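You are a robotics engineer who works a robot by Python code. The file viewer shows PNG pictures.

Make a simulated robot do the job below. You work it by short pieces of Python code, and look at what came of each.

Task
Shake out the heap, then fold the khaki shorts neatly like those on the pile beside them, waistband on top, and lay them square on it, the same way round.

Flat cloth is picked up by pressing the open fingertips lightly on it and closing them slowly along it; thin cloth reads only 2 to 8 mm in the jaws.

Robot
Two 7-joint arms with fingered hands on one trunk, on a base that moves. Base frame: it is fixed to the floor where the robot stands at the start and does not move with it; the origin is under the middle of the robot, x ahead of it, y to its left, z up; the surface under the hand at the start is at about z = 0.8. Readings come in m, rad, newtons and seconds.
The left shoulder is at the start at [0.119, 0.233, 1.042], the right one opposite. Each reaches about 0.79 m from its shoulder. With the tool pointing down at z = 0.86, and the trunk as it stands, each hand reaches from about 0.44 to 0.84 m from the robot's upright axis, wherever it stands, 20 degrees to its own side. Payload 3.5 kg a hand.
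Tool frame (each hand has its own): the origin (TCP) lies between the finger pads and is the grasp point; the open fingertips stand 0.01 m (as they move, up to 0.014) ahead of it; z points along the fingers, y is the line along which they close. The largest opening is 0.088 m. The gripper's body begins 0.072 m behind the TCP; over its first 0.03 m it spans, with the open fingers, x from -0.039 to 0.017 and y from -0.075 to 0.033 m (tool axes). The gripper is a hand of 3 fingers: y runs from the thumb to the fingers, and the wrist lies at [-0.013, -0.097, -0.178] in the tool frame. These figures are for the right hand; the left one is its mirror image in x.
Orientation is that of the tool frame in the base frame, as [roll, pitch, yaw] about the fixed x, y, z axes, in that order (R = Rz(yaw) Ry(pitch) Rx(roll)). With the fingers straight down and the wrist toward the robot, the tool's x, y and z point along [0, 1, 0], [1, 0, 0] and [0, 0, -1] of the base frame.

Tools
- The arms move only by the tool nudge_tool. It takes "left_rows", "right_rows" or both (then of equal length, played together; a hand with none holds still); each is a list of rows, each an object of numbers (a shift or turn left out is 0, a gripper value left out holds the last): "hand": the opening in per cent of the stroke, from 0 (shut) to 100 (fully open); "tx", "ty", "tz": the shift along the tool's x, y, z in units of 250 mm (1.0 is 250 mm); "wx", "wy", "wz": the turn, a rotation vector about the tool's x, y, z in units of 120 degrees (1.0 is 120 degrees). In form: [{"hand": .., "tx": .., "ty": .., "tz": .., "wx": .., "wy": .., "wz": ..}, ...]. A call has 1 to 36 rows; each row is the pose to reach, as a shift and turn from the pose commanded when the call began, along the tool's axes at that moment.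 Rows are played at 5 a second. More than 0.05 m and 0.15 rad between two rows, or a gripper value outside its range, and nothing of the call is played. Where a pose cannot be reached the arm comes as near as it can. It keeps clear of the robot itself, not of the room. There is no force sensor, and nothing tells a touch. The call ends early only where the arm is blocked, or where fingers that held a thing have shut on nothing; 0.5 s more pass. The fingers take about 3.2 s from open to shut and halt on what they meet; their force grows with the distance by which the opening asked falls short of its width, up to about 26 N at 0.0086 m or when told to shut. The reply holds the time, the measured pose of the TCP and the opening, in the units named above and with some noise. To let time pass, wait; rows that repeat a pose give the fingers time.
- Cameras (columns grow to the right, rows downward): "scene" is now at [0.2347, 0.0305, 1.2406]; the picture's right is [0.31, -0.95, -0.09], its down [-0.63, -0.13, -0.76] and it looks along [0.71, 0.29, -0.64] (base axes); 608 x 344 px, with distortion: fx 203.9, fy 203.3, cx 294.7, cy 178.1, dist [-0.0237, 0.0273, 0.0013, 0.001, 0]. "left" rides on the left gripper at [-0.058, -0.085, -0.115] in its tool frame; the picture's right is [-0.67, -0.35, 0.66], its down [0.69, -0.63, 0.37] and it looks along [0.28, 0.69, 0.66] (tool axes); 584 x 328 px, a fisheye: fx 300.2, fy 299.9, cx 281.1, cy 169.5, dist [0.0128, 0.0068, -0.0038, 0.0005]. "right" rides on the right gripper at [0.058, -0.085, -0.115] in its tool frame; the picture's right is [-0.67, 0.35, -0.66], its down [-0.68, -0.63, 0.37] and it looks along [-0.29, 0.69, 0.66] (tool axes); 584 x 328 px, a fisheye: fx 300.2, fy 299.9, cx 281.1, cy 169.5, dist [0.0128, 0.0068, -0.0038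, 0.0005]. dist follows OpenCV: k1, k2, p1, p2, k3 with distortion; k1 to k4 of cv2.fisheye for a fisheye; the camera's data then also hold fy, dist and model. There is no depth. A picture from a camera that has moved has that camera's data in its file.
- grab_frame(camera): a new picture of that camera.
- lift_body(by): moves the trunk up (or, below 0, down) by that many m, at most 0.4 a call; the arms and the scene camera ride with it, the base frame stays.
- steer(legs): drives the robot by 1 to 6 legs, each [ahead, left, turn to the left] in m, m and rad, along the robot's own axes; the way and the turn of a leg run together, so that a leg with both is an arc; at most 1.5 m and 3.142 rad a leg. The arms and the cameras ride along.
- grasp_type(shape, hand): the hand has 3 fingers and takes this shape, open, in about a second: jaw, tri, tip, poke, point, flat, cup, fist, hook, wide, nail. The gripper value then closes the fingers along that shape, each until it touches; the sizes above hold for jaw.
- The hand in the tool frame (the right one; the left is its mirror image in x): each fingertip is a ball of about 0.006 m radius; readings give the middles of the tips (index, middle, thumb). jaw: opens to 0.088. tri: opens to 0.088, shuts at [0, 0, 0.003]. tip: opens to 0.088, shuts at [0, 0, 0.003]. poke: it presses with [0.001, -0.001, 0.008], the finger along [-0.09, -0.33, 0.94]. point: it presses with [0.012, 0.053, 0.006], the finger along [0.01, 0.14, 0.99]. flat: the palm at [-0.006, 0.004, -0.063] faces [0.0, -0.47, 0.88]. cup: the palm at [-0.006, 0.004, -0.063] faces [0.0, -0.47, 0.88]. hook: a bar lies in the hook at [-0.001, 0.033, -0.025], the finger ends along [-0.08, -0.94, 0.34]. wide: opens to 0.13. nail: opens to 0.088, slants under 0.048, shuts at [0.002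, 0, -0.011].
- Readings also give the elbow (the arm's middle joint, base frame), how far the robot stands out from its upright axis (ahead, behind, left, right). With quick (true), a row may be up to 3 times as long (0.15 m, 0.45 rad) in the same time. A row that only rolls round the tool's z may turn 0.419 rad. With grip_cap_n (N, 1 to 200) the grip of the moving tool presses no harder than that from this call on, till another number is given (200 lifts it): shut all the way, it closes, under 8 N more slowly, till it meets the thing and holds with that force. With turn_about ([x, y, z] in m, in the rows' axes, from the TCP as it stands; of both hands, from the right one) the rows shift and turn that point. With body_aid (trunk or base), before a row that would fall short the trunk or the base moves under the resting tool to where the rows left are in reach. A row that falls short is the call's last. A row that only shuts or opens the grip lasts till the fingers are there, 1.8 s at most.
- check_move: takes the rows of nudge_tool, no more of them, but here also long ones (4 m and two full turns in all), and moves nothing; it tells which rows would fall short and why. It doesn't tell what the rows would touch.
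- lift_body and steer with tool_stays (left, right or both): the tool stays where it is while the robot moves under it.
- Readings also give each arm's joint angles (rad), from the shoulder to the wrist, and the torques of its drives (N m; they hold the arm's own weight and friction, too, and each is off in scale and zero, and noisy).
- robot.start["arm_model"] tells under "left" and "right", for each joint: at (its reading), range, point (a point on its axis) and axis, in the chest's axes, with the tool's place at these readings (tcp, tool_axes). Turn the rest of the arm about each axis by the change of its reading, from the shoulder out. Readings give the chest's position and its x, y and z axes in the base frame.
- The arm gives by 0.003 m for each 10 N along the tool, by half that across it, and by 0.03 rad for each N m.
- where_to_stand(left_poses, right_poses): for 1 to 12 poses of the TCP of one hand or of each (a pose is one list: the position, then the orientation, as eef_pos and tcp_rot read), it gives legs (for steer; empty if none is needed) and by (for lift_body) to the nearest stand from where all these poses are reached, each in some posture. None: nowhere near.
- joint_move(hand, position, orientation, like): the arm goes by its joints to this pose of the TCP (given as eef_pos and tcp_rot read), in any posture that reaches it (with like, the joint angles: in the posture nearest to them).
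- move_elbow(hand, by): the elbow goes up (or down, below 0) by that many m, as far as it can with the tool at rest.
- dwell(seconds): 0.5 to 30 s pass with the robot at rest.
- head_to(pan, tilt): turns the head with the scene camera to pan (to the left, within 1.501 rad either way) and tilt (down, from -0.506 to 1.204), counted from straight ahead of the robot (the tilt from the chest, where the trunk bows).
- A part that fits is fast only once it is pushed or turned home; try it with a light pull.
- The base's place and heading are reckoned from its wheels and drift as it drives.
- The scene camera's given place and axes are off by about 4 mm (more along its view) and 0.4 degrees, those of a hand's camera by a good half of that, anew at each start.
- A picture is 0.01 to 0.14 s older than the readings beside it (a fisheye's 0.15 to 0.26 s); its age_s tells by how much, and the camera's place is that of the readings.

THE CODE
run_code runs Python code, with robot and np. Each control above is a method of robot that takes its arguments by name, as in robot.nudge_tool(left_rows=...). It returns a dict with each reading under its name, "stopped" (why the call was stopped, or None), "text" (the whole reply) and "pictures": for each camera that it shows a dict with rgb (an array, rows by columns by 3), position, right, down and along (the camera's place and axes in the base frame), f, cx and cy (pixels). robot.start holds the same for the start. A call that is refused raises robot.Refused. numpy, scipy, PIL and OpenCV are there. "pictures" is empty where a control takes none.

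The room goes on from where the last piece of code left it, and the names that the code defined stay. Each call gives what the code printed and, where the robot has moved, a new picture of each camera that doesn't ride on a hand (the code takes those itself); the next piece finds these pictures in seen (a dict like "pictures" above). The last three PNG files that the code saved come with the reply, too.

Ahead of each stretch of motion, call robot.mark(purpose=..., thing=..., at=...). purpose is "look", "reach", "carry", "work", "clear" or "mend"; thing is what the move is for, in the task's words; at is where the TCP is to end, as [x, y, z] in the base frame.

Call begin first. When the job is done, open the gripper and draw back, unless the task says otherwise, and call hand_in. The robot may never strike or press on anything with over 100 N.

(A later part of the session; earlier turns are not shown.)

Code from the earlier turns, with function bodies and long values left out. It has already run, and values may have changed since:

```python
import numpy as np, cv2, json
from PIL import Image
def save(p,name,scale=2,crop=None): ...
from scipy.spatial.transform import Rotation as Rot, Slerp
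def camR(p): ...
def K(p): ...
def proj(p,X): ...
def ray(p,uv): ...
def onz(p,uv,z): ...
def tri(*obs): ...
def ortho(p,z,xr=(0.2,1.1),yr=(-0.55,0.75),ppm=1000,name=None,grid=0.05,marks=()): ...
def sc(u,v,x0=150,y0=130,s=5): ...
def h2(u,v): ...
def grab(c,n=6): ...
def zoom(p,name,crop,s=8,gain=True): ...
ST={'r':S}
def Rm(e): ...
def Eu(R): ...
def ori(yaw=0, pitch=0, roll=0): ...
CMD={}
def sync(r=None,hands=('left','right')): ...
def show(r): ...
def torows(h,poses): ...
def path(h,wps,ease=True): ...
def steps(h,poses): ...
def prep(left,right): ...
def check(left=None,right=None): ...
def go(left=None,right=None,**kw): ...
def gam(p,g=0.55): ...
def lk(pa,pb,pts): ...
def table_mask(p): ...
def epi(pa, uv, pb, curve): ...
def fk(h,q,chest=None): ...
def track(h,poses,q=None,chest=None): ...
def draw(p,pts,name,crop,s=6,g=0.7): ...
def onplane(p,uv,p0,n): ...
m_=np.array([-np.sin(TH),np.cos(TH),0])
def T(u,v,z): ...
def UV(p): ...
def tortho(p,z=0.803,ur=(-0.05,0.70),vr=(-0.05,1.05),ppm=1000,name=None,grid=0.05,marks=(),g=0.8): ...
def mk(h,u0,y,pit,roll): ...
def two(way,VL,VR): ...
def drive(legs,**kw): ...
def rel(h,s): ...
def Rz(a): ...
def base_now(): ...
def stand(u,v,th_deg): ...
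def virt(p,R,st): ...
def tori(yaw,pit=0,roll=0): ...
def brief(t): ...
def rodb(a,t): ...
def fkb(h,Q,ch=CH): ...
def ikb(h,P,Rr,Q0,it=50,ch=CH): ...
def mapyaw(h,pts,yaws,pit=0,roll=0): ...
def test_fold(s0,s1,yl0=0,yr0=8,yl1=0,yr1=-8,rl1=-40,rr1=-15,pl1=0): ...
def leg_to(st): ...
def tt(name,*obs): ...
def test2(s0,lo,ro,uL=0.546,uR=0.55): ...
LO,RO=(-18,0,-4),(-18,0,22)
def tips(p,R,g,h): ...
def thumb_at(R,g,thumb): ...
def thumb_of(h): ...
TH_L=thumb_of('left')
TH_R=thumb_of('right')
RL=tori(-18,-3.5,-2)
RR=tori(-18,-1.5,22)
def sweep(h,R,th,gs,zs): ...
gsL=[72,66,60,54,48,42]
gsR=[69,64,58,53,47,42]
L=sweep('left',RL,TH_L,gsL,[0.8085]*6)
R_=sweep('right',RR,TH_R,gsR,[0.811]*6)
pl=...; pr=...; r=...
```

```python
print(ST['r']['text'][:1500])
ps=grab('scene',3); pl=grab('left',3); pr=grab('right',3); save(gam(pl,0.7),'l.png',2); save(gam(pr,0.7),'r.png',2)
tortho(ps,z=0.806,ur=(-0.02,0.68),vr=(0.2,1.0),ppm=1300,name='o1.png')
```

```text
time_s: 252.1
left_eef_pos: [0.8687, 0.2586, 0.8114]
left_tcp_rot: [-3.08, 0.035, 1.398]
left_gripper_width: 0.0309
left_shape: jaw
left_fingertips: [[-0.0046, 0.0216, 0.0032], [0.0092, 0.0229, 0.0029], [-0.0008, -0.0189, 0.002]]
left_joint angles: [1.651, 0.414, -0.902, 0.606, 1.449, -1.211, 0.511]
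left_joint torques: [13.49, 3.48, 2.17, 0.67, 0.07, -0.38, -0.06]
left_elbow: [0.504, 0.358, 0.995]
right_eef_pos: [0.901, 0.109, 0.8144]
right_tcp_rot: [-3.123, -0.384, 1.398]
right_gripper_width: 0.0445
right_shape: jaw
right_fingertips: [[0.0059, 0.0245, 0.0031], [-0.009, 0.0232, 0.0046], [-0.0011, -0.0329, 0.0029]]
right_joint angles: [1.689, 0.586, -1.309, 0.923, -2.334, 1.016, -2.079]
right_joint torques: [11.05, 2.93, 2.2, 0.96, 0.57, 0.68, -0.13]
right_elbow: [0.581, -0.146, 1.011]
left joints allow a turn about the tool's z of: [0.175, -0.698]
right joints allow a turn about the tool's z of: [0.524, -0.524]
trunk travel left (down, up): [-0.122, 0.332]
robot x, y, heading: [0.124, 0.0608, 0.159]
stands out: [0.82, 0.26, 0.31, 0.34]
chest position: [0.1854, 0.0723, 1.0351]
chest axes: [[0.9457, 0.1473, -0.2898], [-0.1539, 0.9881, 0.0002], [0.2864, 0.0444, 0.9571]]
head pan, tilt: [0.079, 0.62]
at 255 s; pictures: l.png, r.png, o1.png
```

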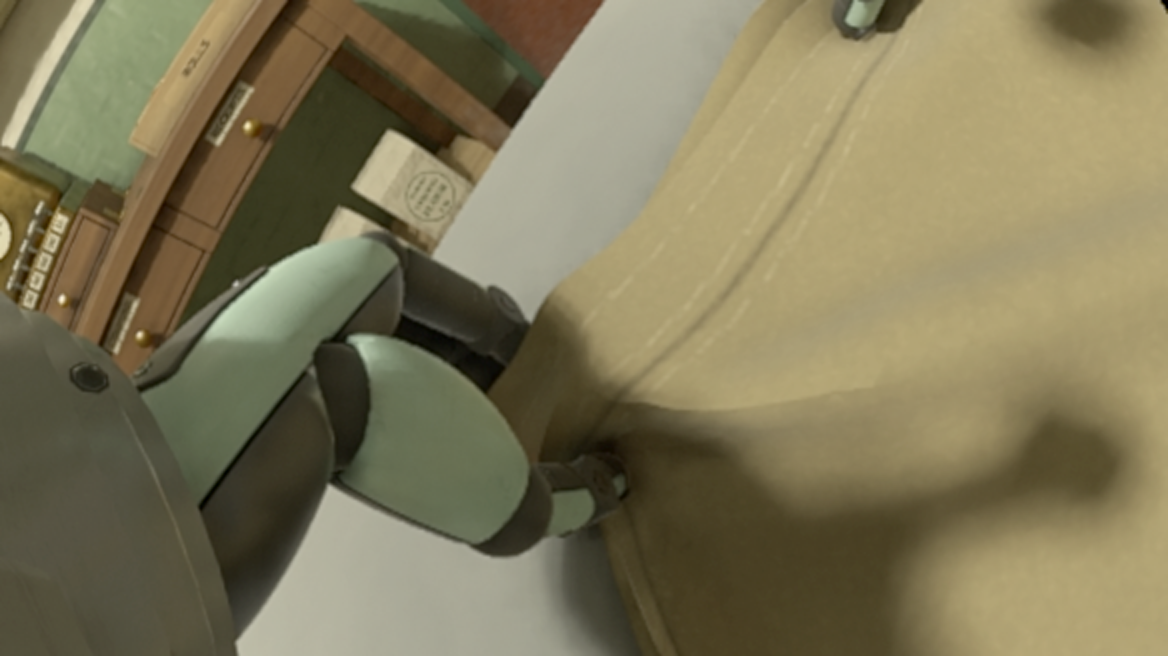

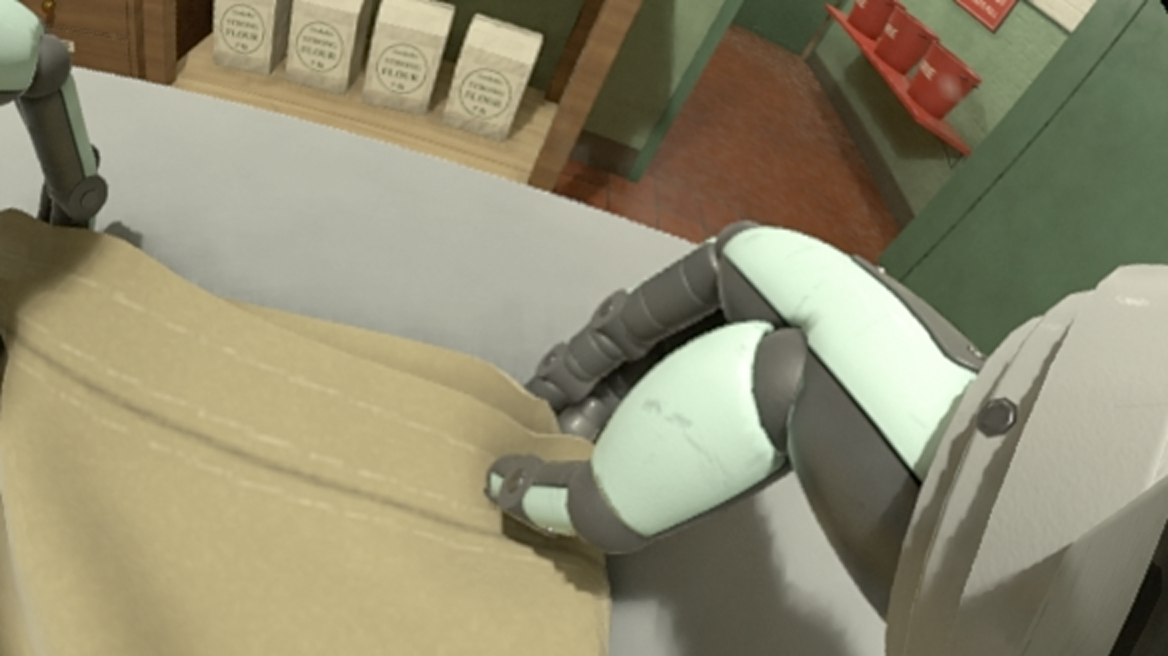

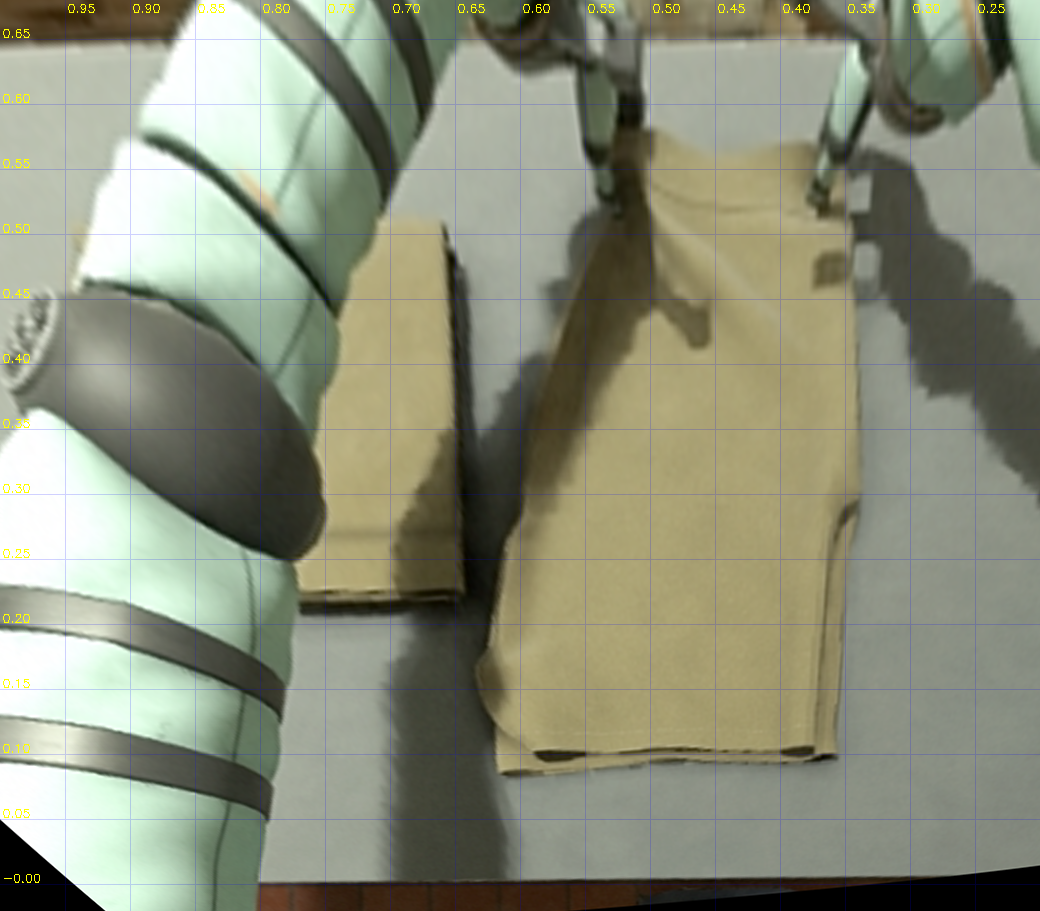

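```python
gs=[36,30,24,18,12,6,0,0,0]
L=sweep('left',RL,TH_L+RL@np.array([0,0.003,0]),gs,[0.809,0.809,0.809,0.8092,0.8095,0.81,0.81,0.81,0.81])
R_=sweep('right',RR,TH_R+RR@np.array([0,0.002,0]),gs,[0.8115,0.8115,0.8115,0.812,0.812,0.812,0.812,0.812,0.812])
r=check(left=L,right=R_)
if 'every row' in r['text']:
    r=go(left=L,right=R_)
    print(r['left_fingertips'],r['right_fingertips'])
    ps=grab('scene',3); pl=grab('left',3); pr=grab('right',3); save(gam(pl,0.7),'l.png',2); save(gam(pr,0.7),'r.png',2)
    tortho(ps,z=0.806,ur=(-0.02,0.68),vr=(0.2,1.0),ppm=1300,name='o1.png')
    print({h:(UV(CMD[h][0]),CMD[h][0][2],CMD[h][2]) for h in CMD})
```

```text
{'left': (np.float64(0.0026), 0.0), 'right': (np.float64(0.0026), 0.0)}
every row is in reach
left fingertips at the last pose, as now bent (base frame): [[0.867, 0.254, 0.806], [0.869, 0.268, 0.806], [0.844, 0.262, 0.81]]
right fingertips at the last pose, as now bent (base frame): [[0.895, 0.117, 0.81], [0.895, 0.103, 0.805], [0.872, 0.116, 0.811]]
t 258.2 stopped None
left [0.8538, 0.2605, 0.8113] w 0.0065 q [1.595, 0.501, -0.913, 0.815, 1.435, -1.265, 0.642] elb [0.496, 0.387, 0.986] err [ 0.0003 -0.0004  0.0013] 0.005
right [0.8843, 0.1115, 0.813] w 0.0091 q [1.686, 0.634, -1.328, 1.052, -2.382, 1.054, -1.995] elb [0.581, -0.16, 1.014] err [-0.0002 -0.0003  0.001 ] 0.004
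[[-0.0112, 0.0089, 0.0033], [0.0086, 0.0043, -0.0001], [0.0009, 0.003, -0.0031]] [[0.0042, 0.0097, 0.0029], [-0.009, 0.01, 0.0031], [0.0023, -0.0017, -0.0009]]
{'left': (array([0.518212  , 0.52499222]), np.float64(0.81), 0), 'right': (array([0.52747772, 0.37294253]), np.float64(0.812), 0)}
at 258 s; pictures: scene, l.png, r.png, o1.png
```

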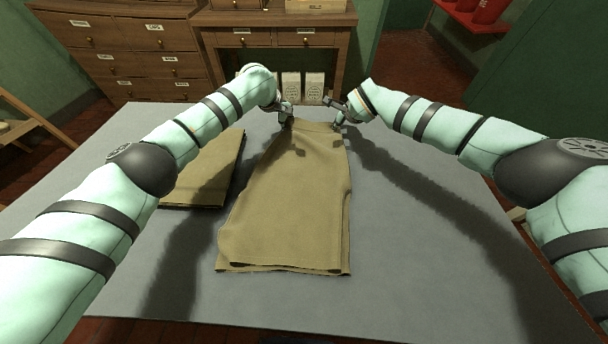

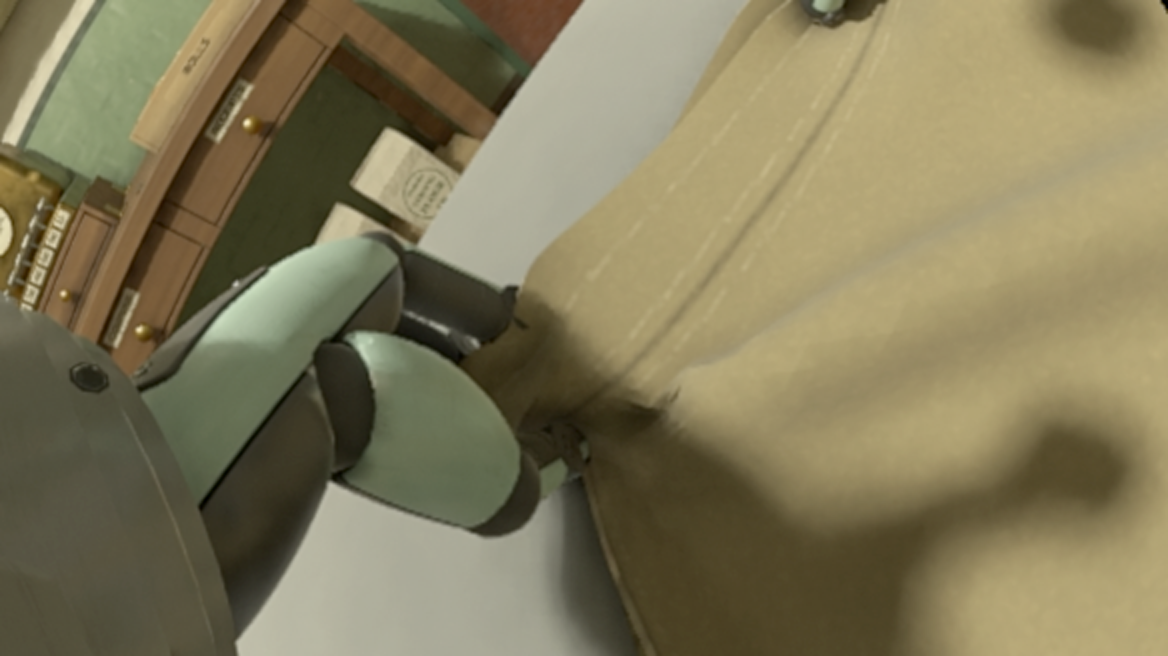

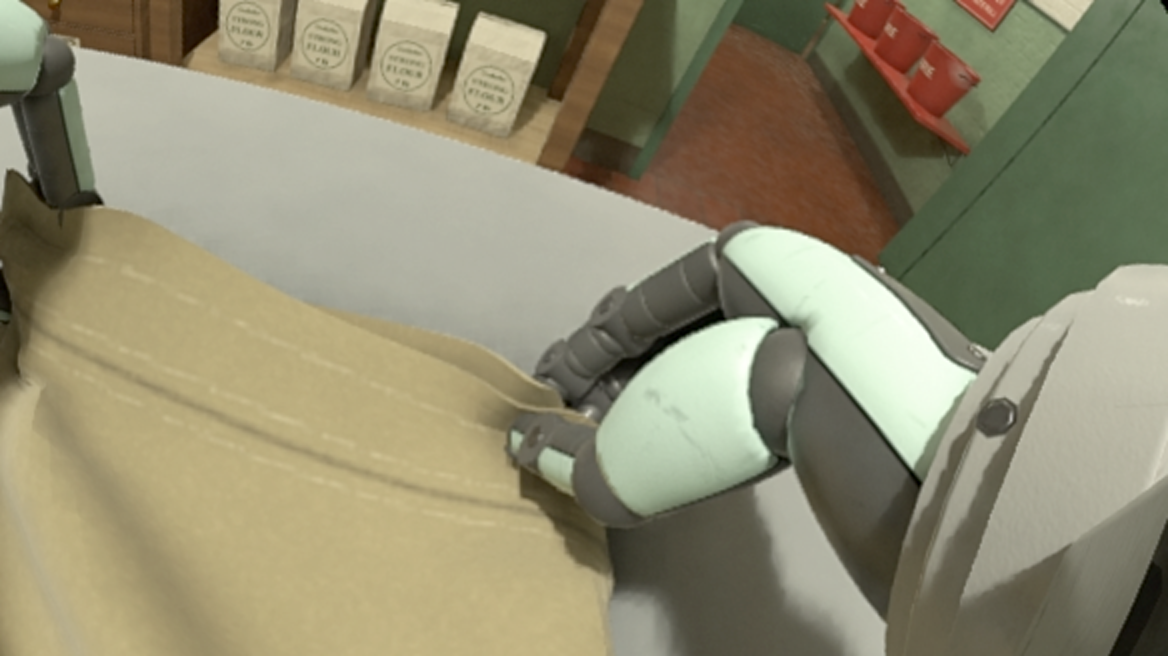

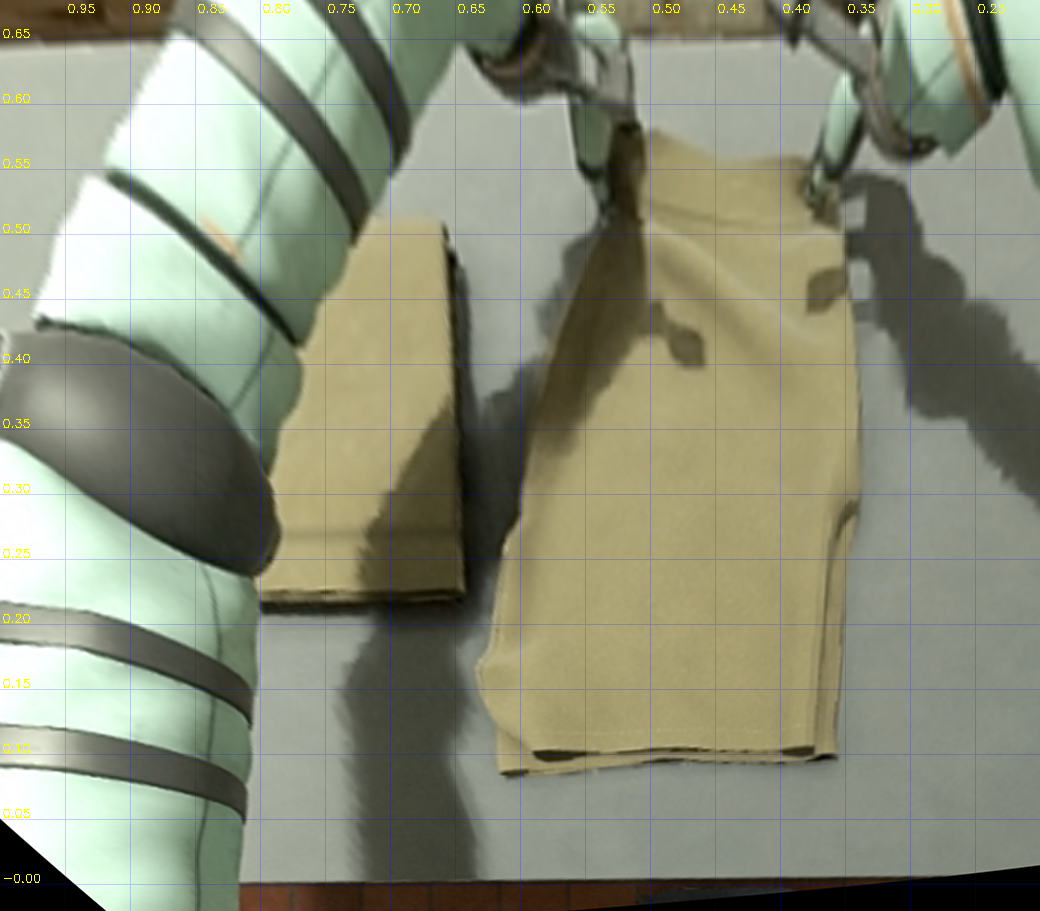

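```python
robot.mark(purpose='work',thing='fold the khaki shorts, waistband over the legs',at=[float(x) for x in T(0.44,0.525,0.93)])
L=path('left',[(4,T(0.508,0.525,0.85),None,0),(11,T(0.44,0.524,0.93),tori(-18,0,-4),0)])
R_=path('right',[(4,T(0.520,0.373,0.856),None,0),(11,T(0.455,0.371,0.945),tori(-18,0,22),0)])
r=check(left=L,right=R_)
if 'every row' in r['text']:
    r=go(left=L,right=R_)
    print(r['left_fingertips'],r['right_fingertips'])
    ps=grab('scene',3); pl=grab('left',3); pr=grab('right',3); save(gam(pl,0.7),'l.png',2); save(gam(pr,0.7),'r.png',2)
    save(gam(ps,0.8),'s.png',2)
```

```text
{'left': (np.float64(0.0196), 0.011), 'right': (np.float64(0.0205), 0.004)}
every row is in reach
left fingertips at the last pose, as now bent (base frame): [[0.786, 0.24, 0.927], [0.783, 0.258, 0.928], [0.78, 0.252, 0.933]]
right fingertips at the last pose, as now bent (base frame): [[0.824, 0.104, 0.944], [0.819, 0.091, 0.94], [0.812, 0.102, 0.947]]
t 261.8 stopped None
left [0.7764, 0.2483, 0.9301] w 0.001 q [1.632, 0.803, -0.885, 1.445, 1.597, -1.564, 1.105] elb [0.469, 0.465, 1.028] err [ 0.0001 -0.0004  0.0001] 0.006
right [0.8125, 0.1001, 0.9446] w 0.0047 q [1.887, 0.899, -1.312, 1.534, -2.412, 1.384, -1.911] elb [0.569, -0.218, 1.096] err [-0.0006  0.0007 -0.0004] 0.002
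[[-0.0083, 0.0108, 0.0038], [0.0097, 0.0043, 0.0021], [0.0028, 0.0034, -0.0003]] [[0.0053, 0.0086, 0.0041], [-0.0094, 0.008, 0.0018], [0.0027, -0.0034, 0.0008]]
at 262 s; pictures: scene, l.png, r.png, s.png
```

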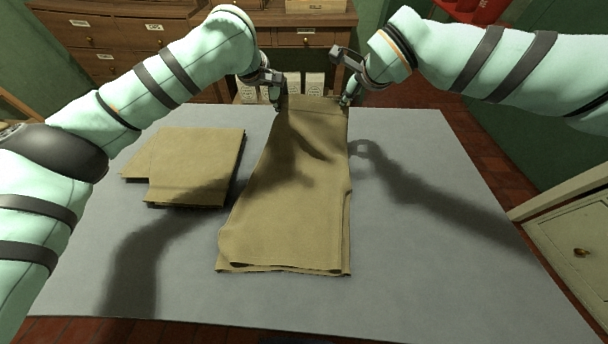

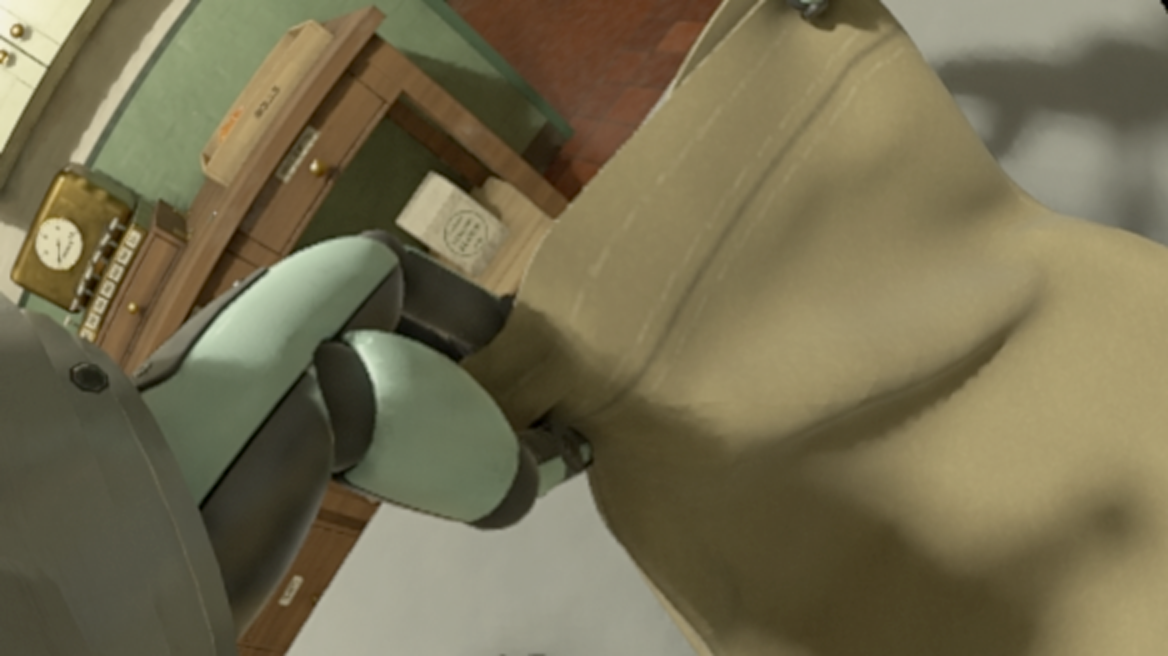

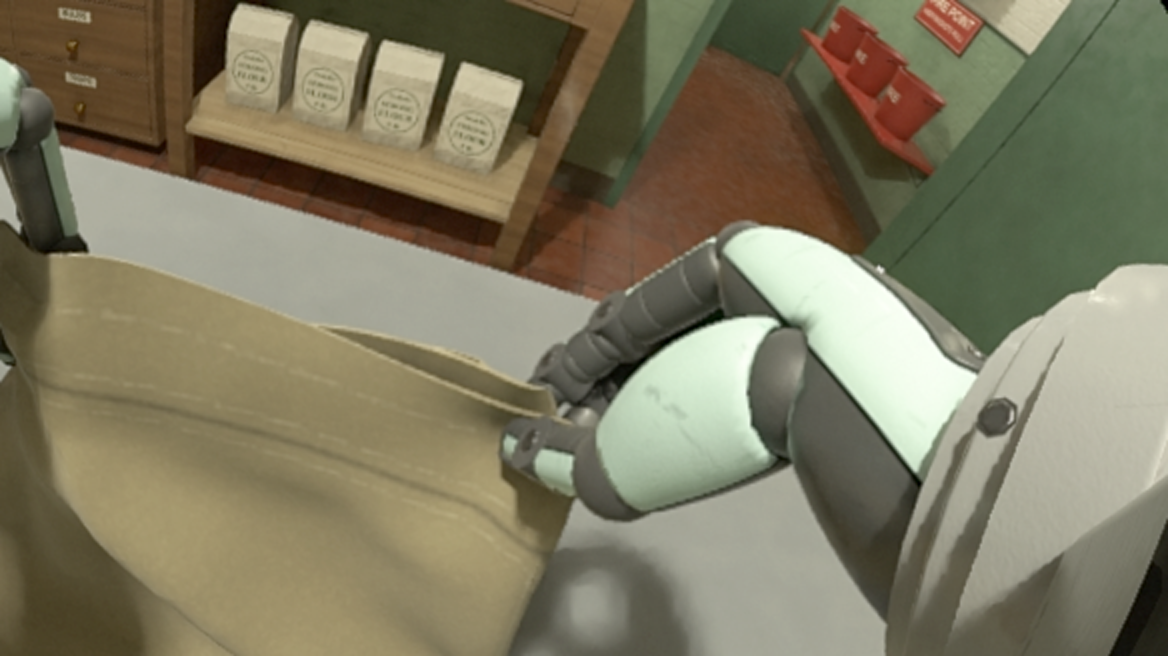

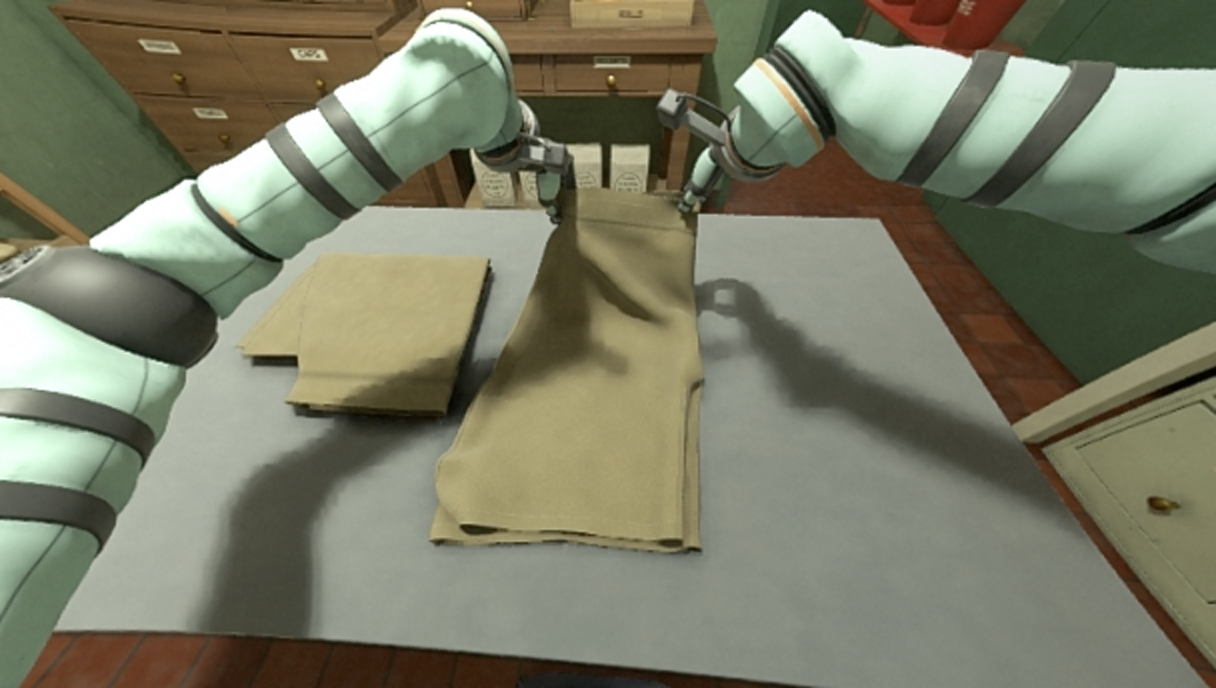

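```python
def ov(p,pts,name,s=2,g=0.7):
    im=cv2.resize(gam(p,g)['rgb'],None,fx=s,fy=s,interpolation=cv2.INTER_CUBIC).copy()
    for q in pts:
        uv=proj(p,np.array([T(*q)]))[0]
        if abs(uv[0])<2000 and abs(uv[1])<2000:
            c=(int(uv[0]*s),int(uv[1]*s)); cv2.circle(im,c,4,(255,0,0),1); cv2.putText(im,'%.2f,%.2f,%.2f'%tuple(q),(c[0]+5,c[1]),0,0.4,(255,255,0),1)
    Image.fromarray(im).save(name)
pts=[(0.57,0.527,0.803),(0.52,0.53,0.803),(0.47,0.55,0.803),(0.42,0.565,0.803),(0.37,0.585,0.803),(0.50,0.52,0.85),(0.47,0.52,0.89)]
ov(pl,pts,'l.png'); ov(pr,pts,'r.png')
zoom(gam(ps,0.7),'z1.png',(230,70,380,200),7)
```

```text
at 262 s; pictures: l.png, r.png, z1.png
```

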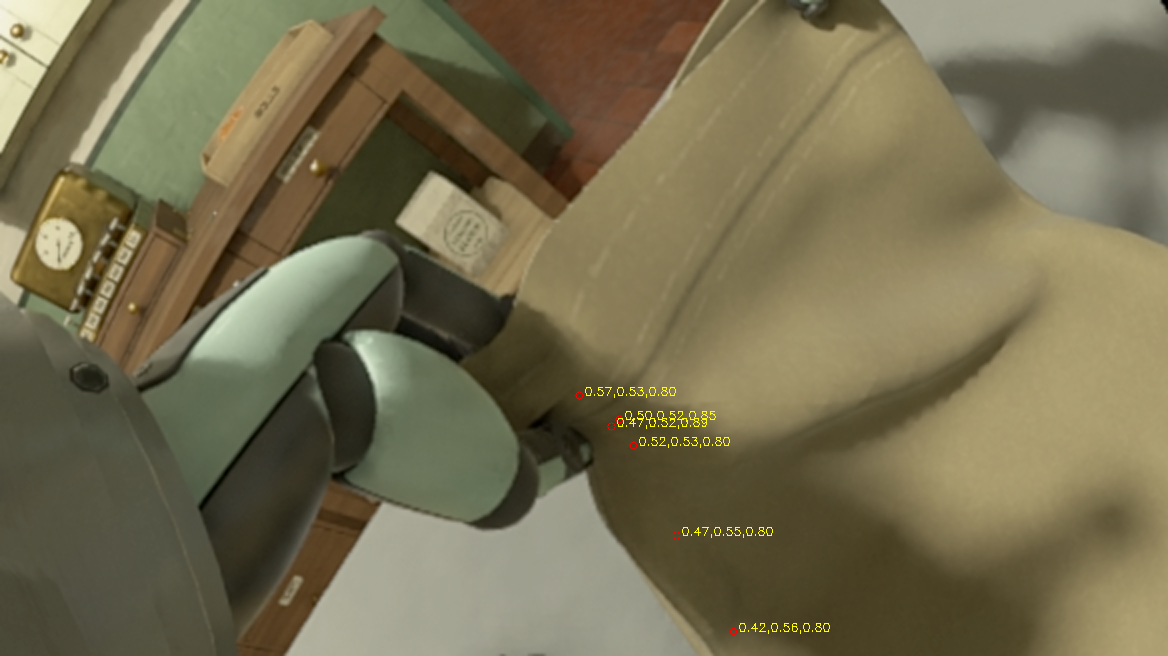

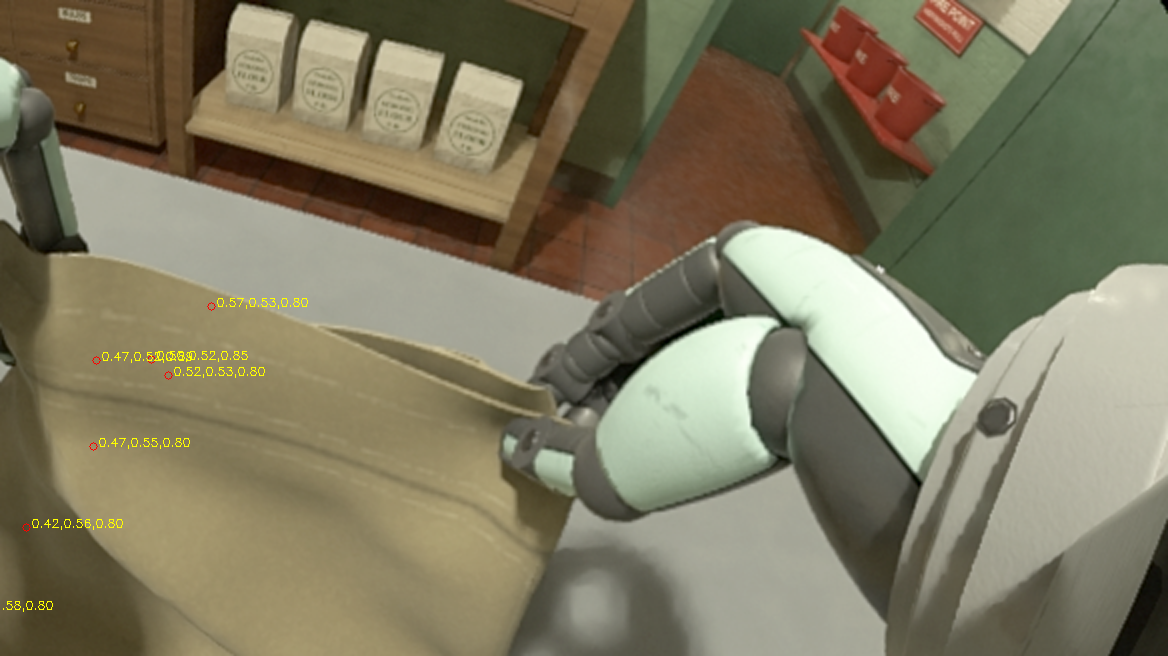

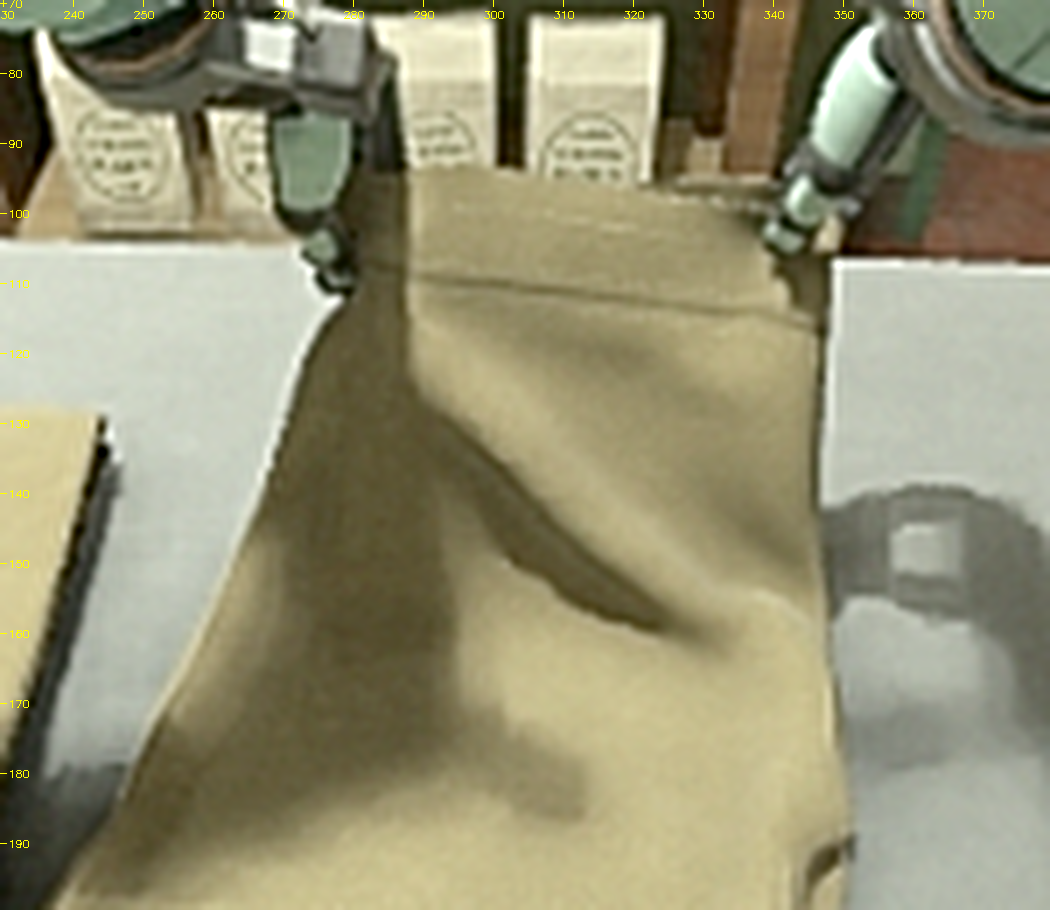

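```python
for h in ('left','right'):
    print(h,[np.round(j['range'],2).tolist() for j in robot.start['arm_model'][h]['joints']] if 'joints' in robot.start['arm_model'][h] else robot.start['arm_model'][h])
def rv(R,deg): # turn about the table's v axis, fingers forward
    return Rot.from_rotvec(-np.radians(deg)*m_).as_matrix()@R
print(np.round(rv(tori(0,0,0),40)-tori(0,40,0),3))
```

```text
left {'at': [1.77238, 1.66504, -0.63565, 2.15932, 2.39459, -2.07869, 1.69716], 'range': [[-1.15192, 2.96706], [-0.40143, 2.56563], [-2.56563, 2.56563], [0.03491, 2.51327], [-2.86234, 2.86234], [-2.86234, 2.86234], [-3.00197, 3.00197]], 'point': [[0.0359, 0.1726, 0.0004], [0.0553, 0.2329, 0.0234], [0.0732, 0.3163, 0.0531], [0.1268, 0.4997, 0.1466], [0.1589, 0.4397, 0.2142], [0.2029, 0.2781, 0.3128], [0.2474, 0.278, 0.2804]], 'axis': [[0.0012, -0.9552, -0.2959], [-0.2036, -0.29, 0.9351], [-0.1988, -0.923, -0.3295], [0.8923, -0.0314, -0.4504], [-0.2268, 0.8314, -0.5073], [-0.91, 0.1094, -0.3999], [-0.8082, 0.0011, 0.5889]], 'slides': [False, False, False, False, False, False, False], 'tcp': [0.3474, 0.2652, 0.1709], 'tool_axes': [[0.0007, 1.0, -0.001], [0.9567, -0.0004, 0.2911], [0.2911, -0.0011, -0.9567]]}
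right {'at': [2.31884, 1.31772, -1.19939, 2.0005, -2.16176, 2.02074, -2.59688], 'range': [[-1.15192, 2.96706], [-0.40143, 2.56563], [-2.56563, 2.56563], [0.03491, 2.51327], [-2.86234, 2.86234], [-2.86234, 2.86234], [-3.00197, 3.00197]], 'point': [[0.0359, -0.1735, 0.0003], [0.0504, -0.231, 0.0323], [0.085, -0.2949, 0.086], [0.1753, -0.4237, 0.2292], [0.2023, -0.3481, 0.2818], [0.23, -0.1662, 0.3444], [0.2743, -0.1662, 0.3119]], 'axis': [[-0.001, -0.9555, 0.2951], [0.6828, -0.2162, -0.6978], [0.3829, -0.7075, 0.594], [-0.8621, -0.0427, 0.5049], [0.1422, 0.936, 0.3219], [0.1373, 0.74, -0.6585], [0.8062, -0.0001, -0.5917]], 'slides': [False, False, False, False, False, False, False], 'tcp': [0.3739, -0.1535, 0.202], 'tool_axes': [[-0.0006, 1.0, -0.0011], [0.9577, 0.0009, 0.2878], [0.2878, -0.0008, -0.9577]]}
[[ 0. -0.  0.]
 [-0. -0. -0.]
 [-0. -0.  0.]]
at 262 s; pictures: none, as the robot has not moved
```

```python
LA=tori(-14,8,-4); RA=tori(-12,8,24)
robot.mark(purpose='work',thing='fold the khaki shorts, waistband over the legs',at=[float(x) for x in T(0.32,0.524,0.985)])
L=path('left',[(5,T(0.385,0.524,0.967),None,0),(10,T(0.32,0.524,0.985),LA,0)])
R_=path('right',[(5,T(0.392,0.370,0.988),None,0),(10,T(0.32,0.370,1.008),RA,0)])
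r=check(left=L,right=R_)
# test end poses from the stand farther back
b0,th0=base_now(); st2=(b0-0.22*np.array([np.cos(th0),np.sin(th0),0]),th0)
LE=tori(-10,40,-4); RE=tori(-5,40,24)
pL,RL_=virt(T(0.08,0.524,0.835),LE,st2); pR,RR_=virt(T(0.055,0.37,0.835),RE,st2)
L2=L+[(pL,RL_,0)]; R2=R_+[(pR,RR_,0)]
r2=check(left=L2,right=R2)
```

```text
{'left': (np.float64(0.0154), 0.035), 'right': (np.float64(0.0175), 0.04)}
every row is in reach
left fingertips at the last pose, as now bent (base frame): [[0.667, 0.223, 0.983], [0.663, 0.241, 0.983], [0.661, 0.235, 0.986]]
right fingertips at the last pose, as now bent (base frame): [[0.689, 0.086, 1.008], [0.688, 0.072, 1.004], [0.677, 0.083, 1.008]]
{'left': (np.float64(0.1514), 0.563), 'right': (np.float64(0.1788), 0.571)}
right hand would fall short: row 11 (row 11: joint 5 at its end (1 is at the shoulder); short by 0.12 m and 0.384 rad; another posture of the arm reaches the last pose; with body_aid the robot looks for a place from which the rows are in reach)
left fingertips at the last pose, as now bent (base frame): [[0.647, 0.224, 0.839], [0.643, 0.242, 0.835], [0.639, 0.235, 0.837]]
right fingertips at the last pose, as now bent (base frame): [[0.642, 0.084, 0.84], [0.644, 0.07, 0.836], [0.632, 0.08, 0.833]]
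at 262 s; pictures: scene
```

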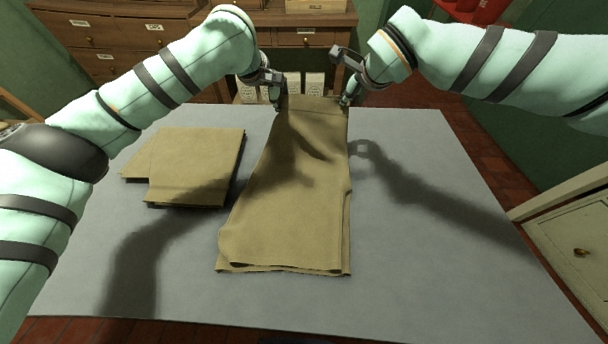

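```python
def quiet(left=None,right=None):
    d=prep(left,right); r=robot.check_move(**{h+'_rows':torows(h,v) for h,v in d.items()}); t=r['text']
    return 'OK' if 'every row' in t else ' | '.join(x[:150] for x in t.split('\n') if 'short' in x)
for back in (0.22,0.30,0.36):
  st2=(b0-back*np.array([np.cos(th0),np.sin(th0),0]),th0)
  for re in [(-5,40,24),(-5,25,24),(10,40,24),(10,30,30),(-5,30,35),(-5,30,10)]:
    pL,RL_=virt(T(0.08,0.524,0.835),tori(-10,40,-4),st2); pR,RR_=virt(T(0.055,0.37,0.835),tori(*re),st2)
    print(back,re,quiet(L+[(pL,RL_,0)],R_+[(pR,RR_,0)]))
```

```text
0.22 (-5, 40, 24) right hand would fall short: row 11 (row 11: joint 5 at its end (1 is at the shoulder); short by 0.12 m and 0.384 rad; another posture of the arm reac
0.22 (-5, 25, 24) right hand would fall short: row 11 (row 11: joint 5 at its end (1 is at the shoulder); short by 0.098 m and 0.175 rad; another posture of the arm rea
0.22 (10, 40, 24) right hand would fall short: row 11 (row 11: joint 5 at its end (1 is at the shoulder); short by 0.121 m and 0.454 rad; another posture of the arm rea
0.22 (10, 30, 30) right hand would fall short: row 11 (row 11: joint 5 at its end (1 is at the shoulder); short by 0.107 m and 0.332 rad; another posture of the arm rea
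0.22 (-5, 30, 35) right hand would fall short: row 11 (row 11: joint 5 at its end (1 is at the shoulder); short by 0.116 m and 0.297 rad; another posture of the arm rea
0.22 (-5, 30, 10) right hand would fall short: row 11 (row 11: joint 5 at its end (1 is at the shoulder); short by 0.084 m and 0.209 rad; another posture of the arm rea
0.3 (-5, 40, 24) right hand would fall short: row 11 (row 11: joint 5 at its end (1 is at the shoulder); short by 0.117 m and 0.367 rad; another posture of the arm rea
0.3 (-5, 25, 24) right hand would fall short: row 11 (row 11: joint 5 at its end (1 is at the shoulder); short by 0.087 m and 0.175 rad; another posture of the arm rea
0.3 (10, 40, 24) right hand would fall short: row 11 (row 11: joint 5 at its end (1 is at the shoulder); short by 0.116 m and 0.436 rad; another posture of the arm rea
0.3 (10, 30, 30) right hand would fall short: row 11 (row 11: joint 5 at its end (1 is at the shoulder); short by 0.097 m and 0.314 rad; another posture of the arm rea
0.3 (-5, 30, 35) right hand would fall short: row 11 (row 11: joint 5 at its end (1 is at the shoulder); short by 0.108 m and 0.279 rad; another posture of the arm rea
0.3 (-5, 30, 10) right hand would fall short: row 11 (row 11: joint 5 at its end (1 is at the shoulder); short by 0.075 m and 0.175 rad; another posture of the arm rea
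0.36 (-5, 40, 24) right hand would fall short: row 11 (row 11: joint 5 at its end (1 is at the shoulder); short by 0.128 m and 0.367 rad; another posture of the arm rea
0.36 (-5, 25, 24) right hand would fall short: row 11 (row 11: joint 5 at its end (1 is at the shoulder); short by 0.091 m and 0.157 rad; another posture of the arm rea
0.36 (10, 40, 24) right hand would fall short: row 11 (row 11: joint 5 at its end (1 is at the shoulder); short by 0.125 m and 0.419 rad; another posture of the arm rea
0.36 (10, 30, 30) right hand would fall short: row 11 (row 11: joint 5 at its end (1 is at the shoulder); short by 0.096 m and 0.279 rad; another posture of the arm rea
0.36 (-5, 30, 35) right hand would fall short: row 11 (row 11: joint 5 at its end (1 is at the shoulder); short by 0.116 m and 0.262 rad; another posture of the arm rea
0.36 (-5, 30, 10) right hand would fall short: row 11 (row 11: joint 5 at its end (1 is at the shoulder); short by 0.074 m and 0.157 rad; another posture of the arm rea
at 262 s; pictures: scene
```

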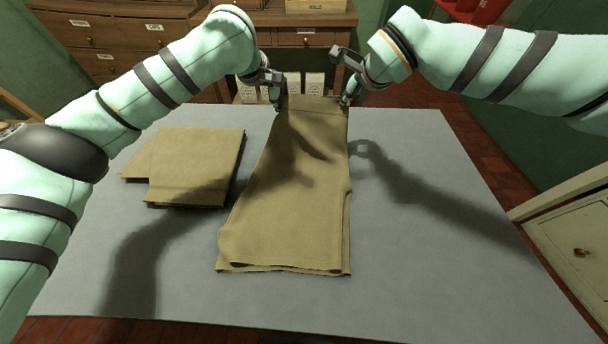

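```python
chest=(np.array(ST['r']['chest position']),np.array(ST['r']['chest axes']).T)
def family(h,p,R,q0,n=25,step=0.12):
    q=track(h,[(p,R)]*3,q0)[-1][0]; res=[]
    for sgn in (-1,1):
        qq=q.copy(); prev=None
        for k in range(n):
            P,Rt,pts,ax=fk(h,qq); J=np.vstack([np.cross(ax,P-pts).T,0.3*ax.T]); nv=np.linalg.svd(J)[2][-1]
            if prev is None: nv=nv*sgn*np.sign(nv[2])
            elif nv@prev<0: nv=-nv
            prev=nv; qq,e=track(h,[(p,R)],qq+step*nv)[-1]
            res.append((sgn*(k+1),qq.copy(),e,fk(h,qq)[2][3]))
    res.sort(key=lambda x:x[0])
    for k,qq,e,el in res[::4]: print(k,np.round(qq,2),round(e,4),np.round(el,2))
st2=(b0-0.25*np.array([np.cos(th0),np.sin(th0),0]),th0)
q0=track('right',R_)[-1][0]; print(q0)
pR,RR_=virt(T(0.055,0.37,0.835),tori(-5,35,24),st2)
family('right',pR,RR_,q0)
for re in [(-20,30,10),(-20,30,22),(-30,30,15),(-18,15,22),(-18,0,22),(-18,20,0),(-30,20,10)]:
    pL,RL_=virt(T(0.08,0.524,0.835),tori(-20,30,-8),st2); pR,RR_=virt(T(0.055,0.37,0.835),tori(*re),st2)
    print(re,quiet(L+[(pL,RL_,0)],R_+[(pR,RR_,0)]))
```

```text
[ 1.99441596  1.16343667 -1.26289497  2.1483125  -2.51903369  1.55899266
 -1.71262087]
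-25 [ 2.83 -0.38 -2.55  2.33 -2.84  1.4   0.73] 0.165 [0.36 0.12 1.16]
-21 [ 2.83 -0.38 -2.55  2.33 -2.84  1.4   0.73] 0.165 [0.36 0.12 1.16]
-17 [ 2.83 -0.38 -2.55  2.33 -2.84  1.4   0.73] 0.165 [0.36 0.12 1.16]
-13 [ 2.83 -0.38 -2.55  2.33 -2.84  1.4   0.73] 0.165 [0.36 0.12 1.16]
-9 [ 2.83 -0.38 -2.55  2.33 -2.84  1.4   0.73] 0.165 [0.36 0.12 1.16]
-5 [ 2.83 -0.38 -2.55  2.33 -2.84  1.4   0.73] 0.165 [0.36 0.12 1.16]
-1 [ 2.83 -0.38 -2.55  2.33 -2.84  1.4   0.73] 0.165 [0.36 0.12 1.16]
4 [ 2.83 -0.38 -2.55  2.33 -2.84  1.4   0.73] 0.165 [0.36 0.12 1.16]
8 [ 2.83 -0.38 -2.55  2.33 -2.84  1.4   0.73] 0.165 [0.36 0.12 1.16]
12 [ 2.83 -0.38 -2.55  2.33 -2.84  1.4   0.73] 0.165 [0.36 0.12 1.16]
16 [ 2.83 -0.38 -2.55  2.33 -2.84  1.4   0.73] 0.165 [0.36 0.12 1.16]
20 [ 2.83 -0.38 -2.55  2.33 -2.84  1.4   0.73] 0.165 [0.36 0.12 1.16]
24 [ 2.83 -0.38 -2.55  2.33 -2.84  1.4   0.73] 0.165 [0.36 0.12 1.16]
(-20, 30, 10) OK
(-20, 30, 22) right hand would fall short: row 11 (row 11: joint 5 at its end (1 is at the shoulder); short by 0.081 m and 0.192 rad; another posture of the arm rea
(-30, 30, 15) OK
(-18, 15, 22) right hand would fall short: row 11 (row 11: joint 5 at its end (1 is at the shoulder); short by 0.034 m and 0.035 rad; another posture of the arm rea
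(-18, 0, 22) OK
(-18, 20, 0) OK
(-30, 20, 10) OK
at 262 s; pictures: scene
```

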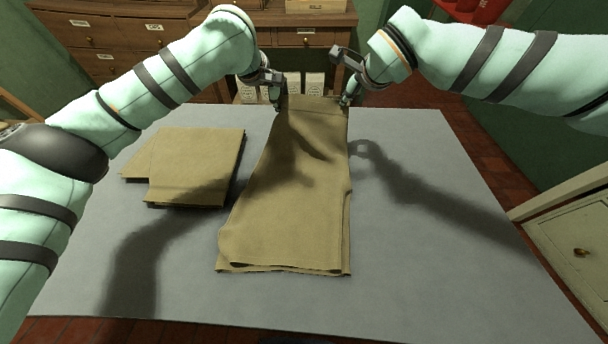

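```python
for le,re in [((-15,40,-12),(-15,35,3)),((-12,40,-15),(-12,35,0)),((-15,40,-8),(-20,35,8)),((-10,40,-15),(-10,30,0)),((-10,45,-15),(-15,40,0)),((-10,45,-10),(-20,40,5))]:
    pL,RL_=virt(T(0.08,0.524,0.83),tori(*le),st2); pR,RR_=virt(T(0.055,0.37,0.83),tori(*re),st2)
    cam=lambda p,R,s: p+R@np.array([0.058*s,-0.085,-0.115])
    print(le,re,np.round(np.linalg.norm(cam(pL,RL_,-1)-cam(pR,RR_,1)),3),quiet(L+[(pL,RL_,0)],R_+[(pR,RR_,0)]))
```

```text
(-15, 40, -12) (-15, 35, 3) 0.075 OK
(-12, 40, -15) (-12, 35, 0) 0.074 OK
(-15, 40, -8) (-20, 35, 8) 0.066 OK
(-10, 40, -15) (-10, 30, 0) 0.075 OK
(-10, 45, -15) (-15, 40, 0) 0.063 right hand would fall short: row 11 (row 11: the arm would meet the robot's body; short by 0.01 m and 0.035 rad; another posture of the arm reaches th
(-10, 45, -10) (-20, 40, 5) 0.051 right hand would fall short: row 11 (row 11: the arm would meet the robot's body; short by 0.01 m and 0.035 rad; another posture of the arm reaches th
at 262 s; pictures: scene
```

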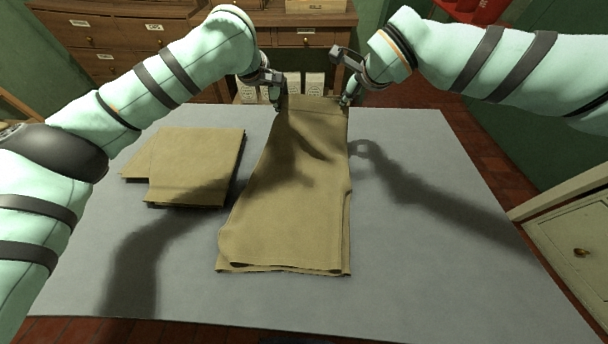

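```python
for le,re in [((10,40,-4),(10,0,15)),((10,40,-8),(10,5,10)),((5,40,-8),(5,10,10)),((10,40,-15),(10,15,5)),((5,40,-12),(0,15,10)),((10,35,-18),(10,20,0)),((5,35,-15),(0,25,3))]:
    pL,RL_=virt(T(0.08,0.524,0.83),tori(*le),st2); pR,RR_=virt(T(0.055,0.37,0.83),tori(*re),st2)
    print(le,re,np.round(np.linalg.norm(cam(pL,RL_,-1)-cam(pR,RR_,1)),3),quiet(L+[(pL,RL_,0)],R_+[(pR,RR_,0)]))
```

```text
(10, 40, -4) (10, 0, 15) 0.115 OK
(10, 40, -8) (10, 5, 10) 0.103 OK
(5, 40, -8) (5, 10, 10) 0.099 OK
(10, 40, -15) (10, 15, 5) 0.091 right hand would fall short: row 11 (row 11: joint 5 at its end (1 is at the shoulder); short by 0.033 m and 0.087 rad; another posture of the arm rea
(5, 40, -12) (0, 15, 10) 0.091 right hand would fall short: row 11 (row 11: joint 5 at its end (1 is at the shoulder); short by 0.032 m and 0.052 rad; another posture of the arm rea
(10, 35, -18) (10, 20, 0) 0.079 right hand would fall short: row 11 (row 11: joint 5 at its end (1 is at the shoulder); short by 0.054 m and 0.157 rad; another posture of the arm rea
(5, 35, -15) (0, 25, 3) 0.067 right hand would fall short: row 11 (row 11: joint 3, 5 at its end (1 is at the shoulder); short by 0.046 m and 0.122 rad; another posture of the arm
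at 262 s; pictures: scene
```

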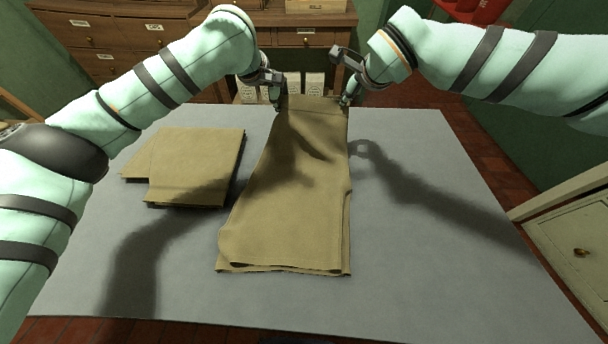

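```python
LA=tori(-10,8,-4); RA=tori(-8,2,23)
L=path('left',[(5,T(0.385,0.524,0.967),None,0),(10,T(0.32,0.524,0.985),LA,0)])
L=[(p,R,g) for (p,_,g),(_,R,_) in zip(L,path('left',[(10,None,LA,0)]))]
R_=path('right',[(5,T(0.392,0.370,0.988),None,0),(10,T(0.32,0.370,1.008),RA,0)])
R_=[(p,R,g) for (p,_,g),(_,R,_) in zip(R_,path('right',[(10,None,RA,0)]))]
pL,RL_=virt(T(0.08,0.524,0.83),tori(5,40,-6),st2); pR,RR_=virt(T(0.055,0.37,0.83),tori(5,5,13),st2)
s=quiet(L+[(pL,RL_,0)],R_+[(pR,RR_,0)]); print(s)
if s=='OK':
    r=go(left=L,right=R_)
    print(r['left_fingertips'],r['right_fingertips'])
    ps=grab('scene',3); pl=grab('left',3); pr=grab('right',3); save(gam(pl,0.7),'l.png',2); save(gam(pr,0.7),'r.png',2)
    save(gam(ps,0.8),'s.png',2)
```

```text
OK
t 264.5 stopped None
left [0.6576, 0.2322, 0.985] w 0.001 q [1.71, 1.059, -0.923, 2.08, 1.642, -1.784, 1.772] elb [0.429, 0.516, 1.074] err [0.0001 0.0007 0.    ] 0.004
right [0.6785, 0.0797, 1.0078] w 0.0047 q [1.981, 1.173, -1.218, 2.08, -2.34, 1.51, -1.838] elb [0.532, -0.286, 1.137] err [-0.0011  0.0006 -0.0002] 0.005
[[-0.0083, 0.0108, 0.0038], [0.0097, 0.0043, 0.0021], [0.0032, 0.0027, -0.0021]] [[0.0053, 0.0086, 0.0041], [-0.0094, 0.008, 0.0018], [0.0027, -0.0034, 0.0008]]
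at 265 s; pictures: scene, l.png, r.png, s.png
```

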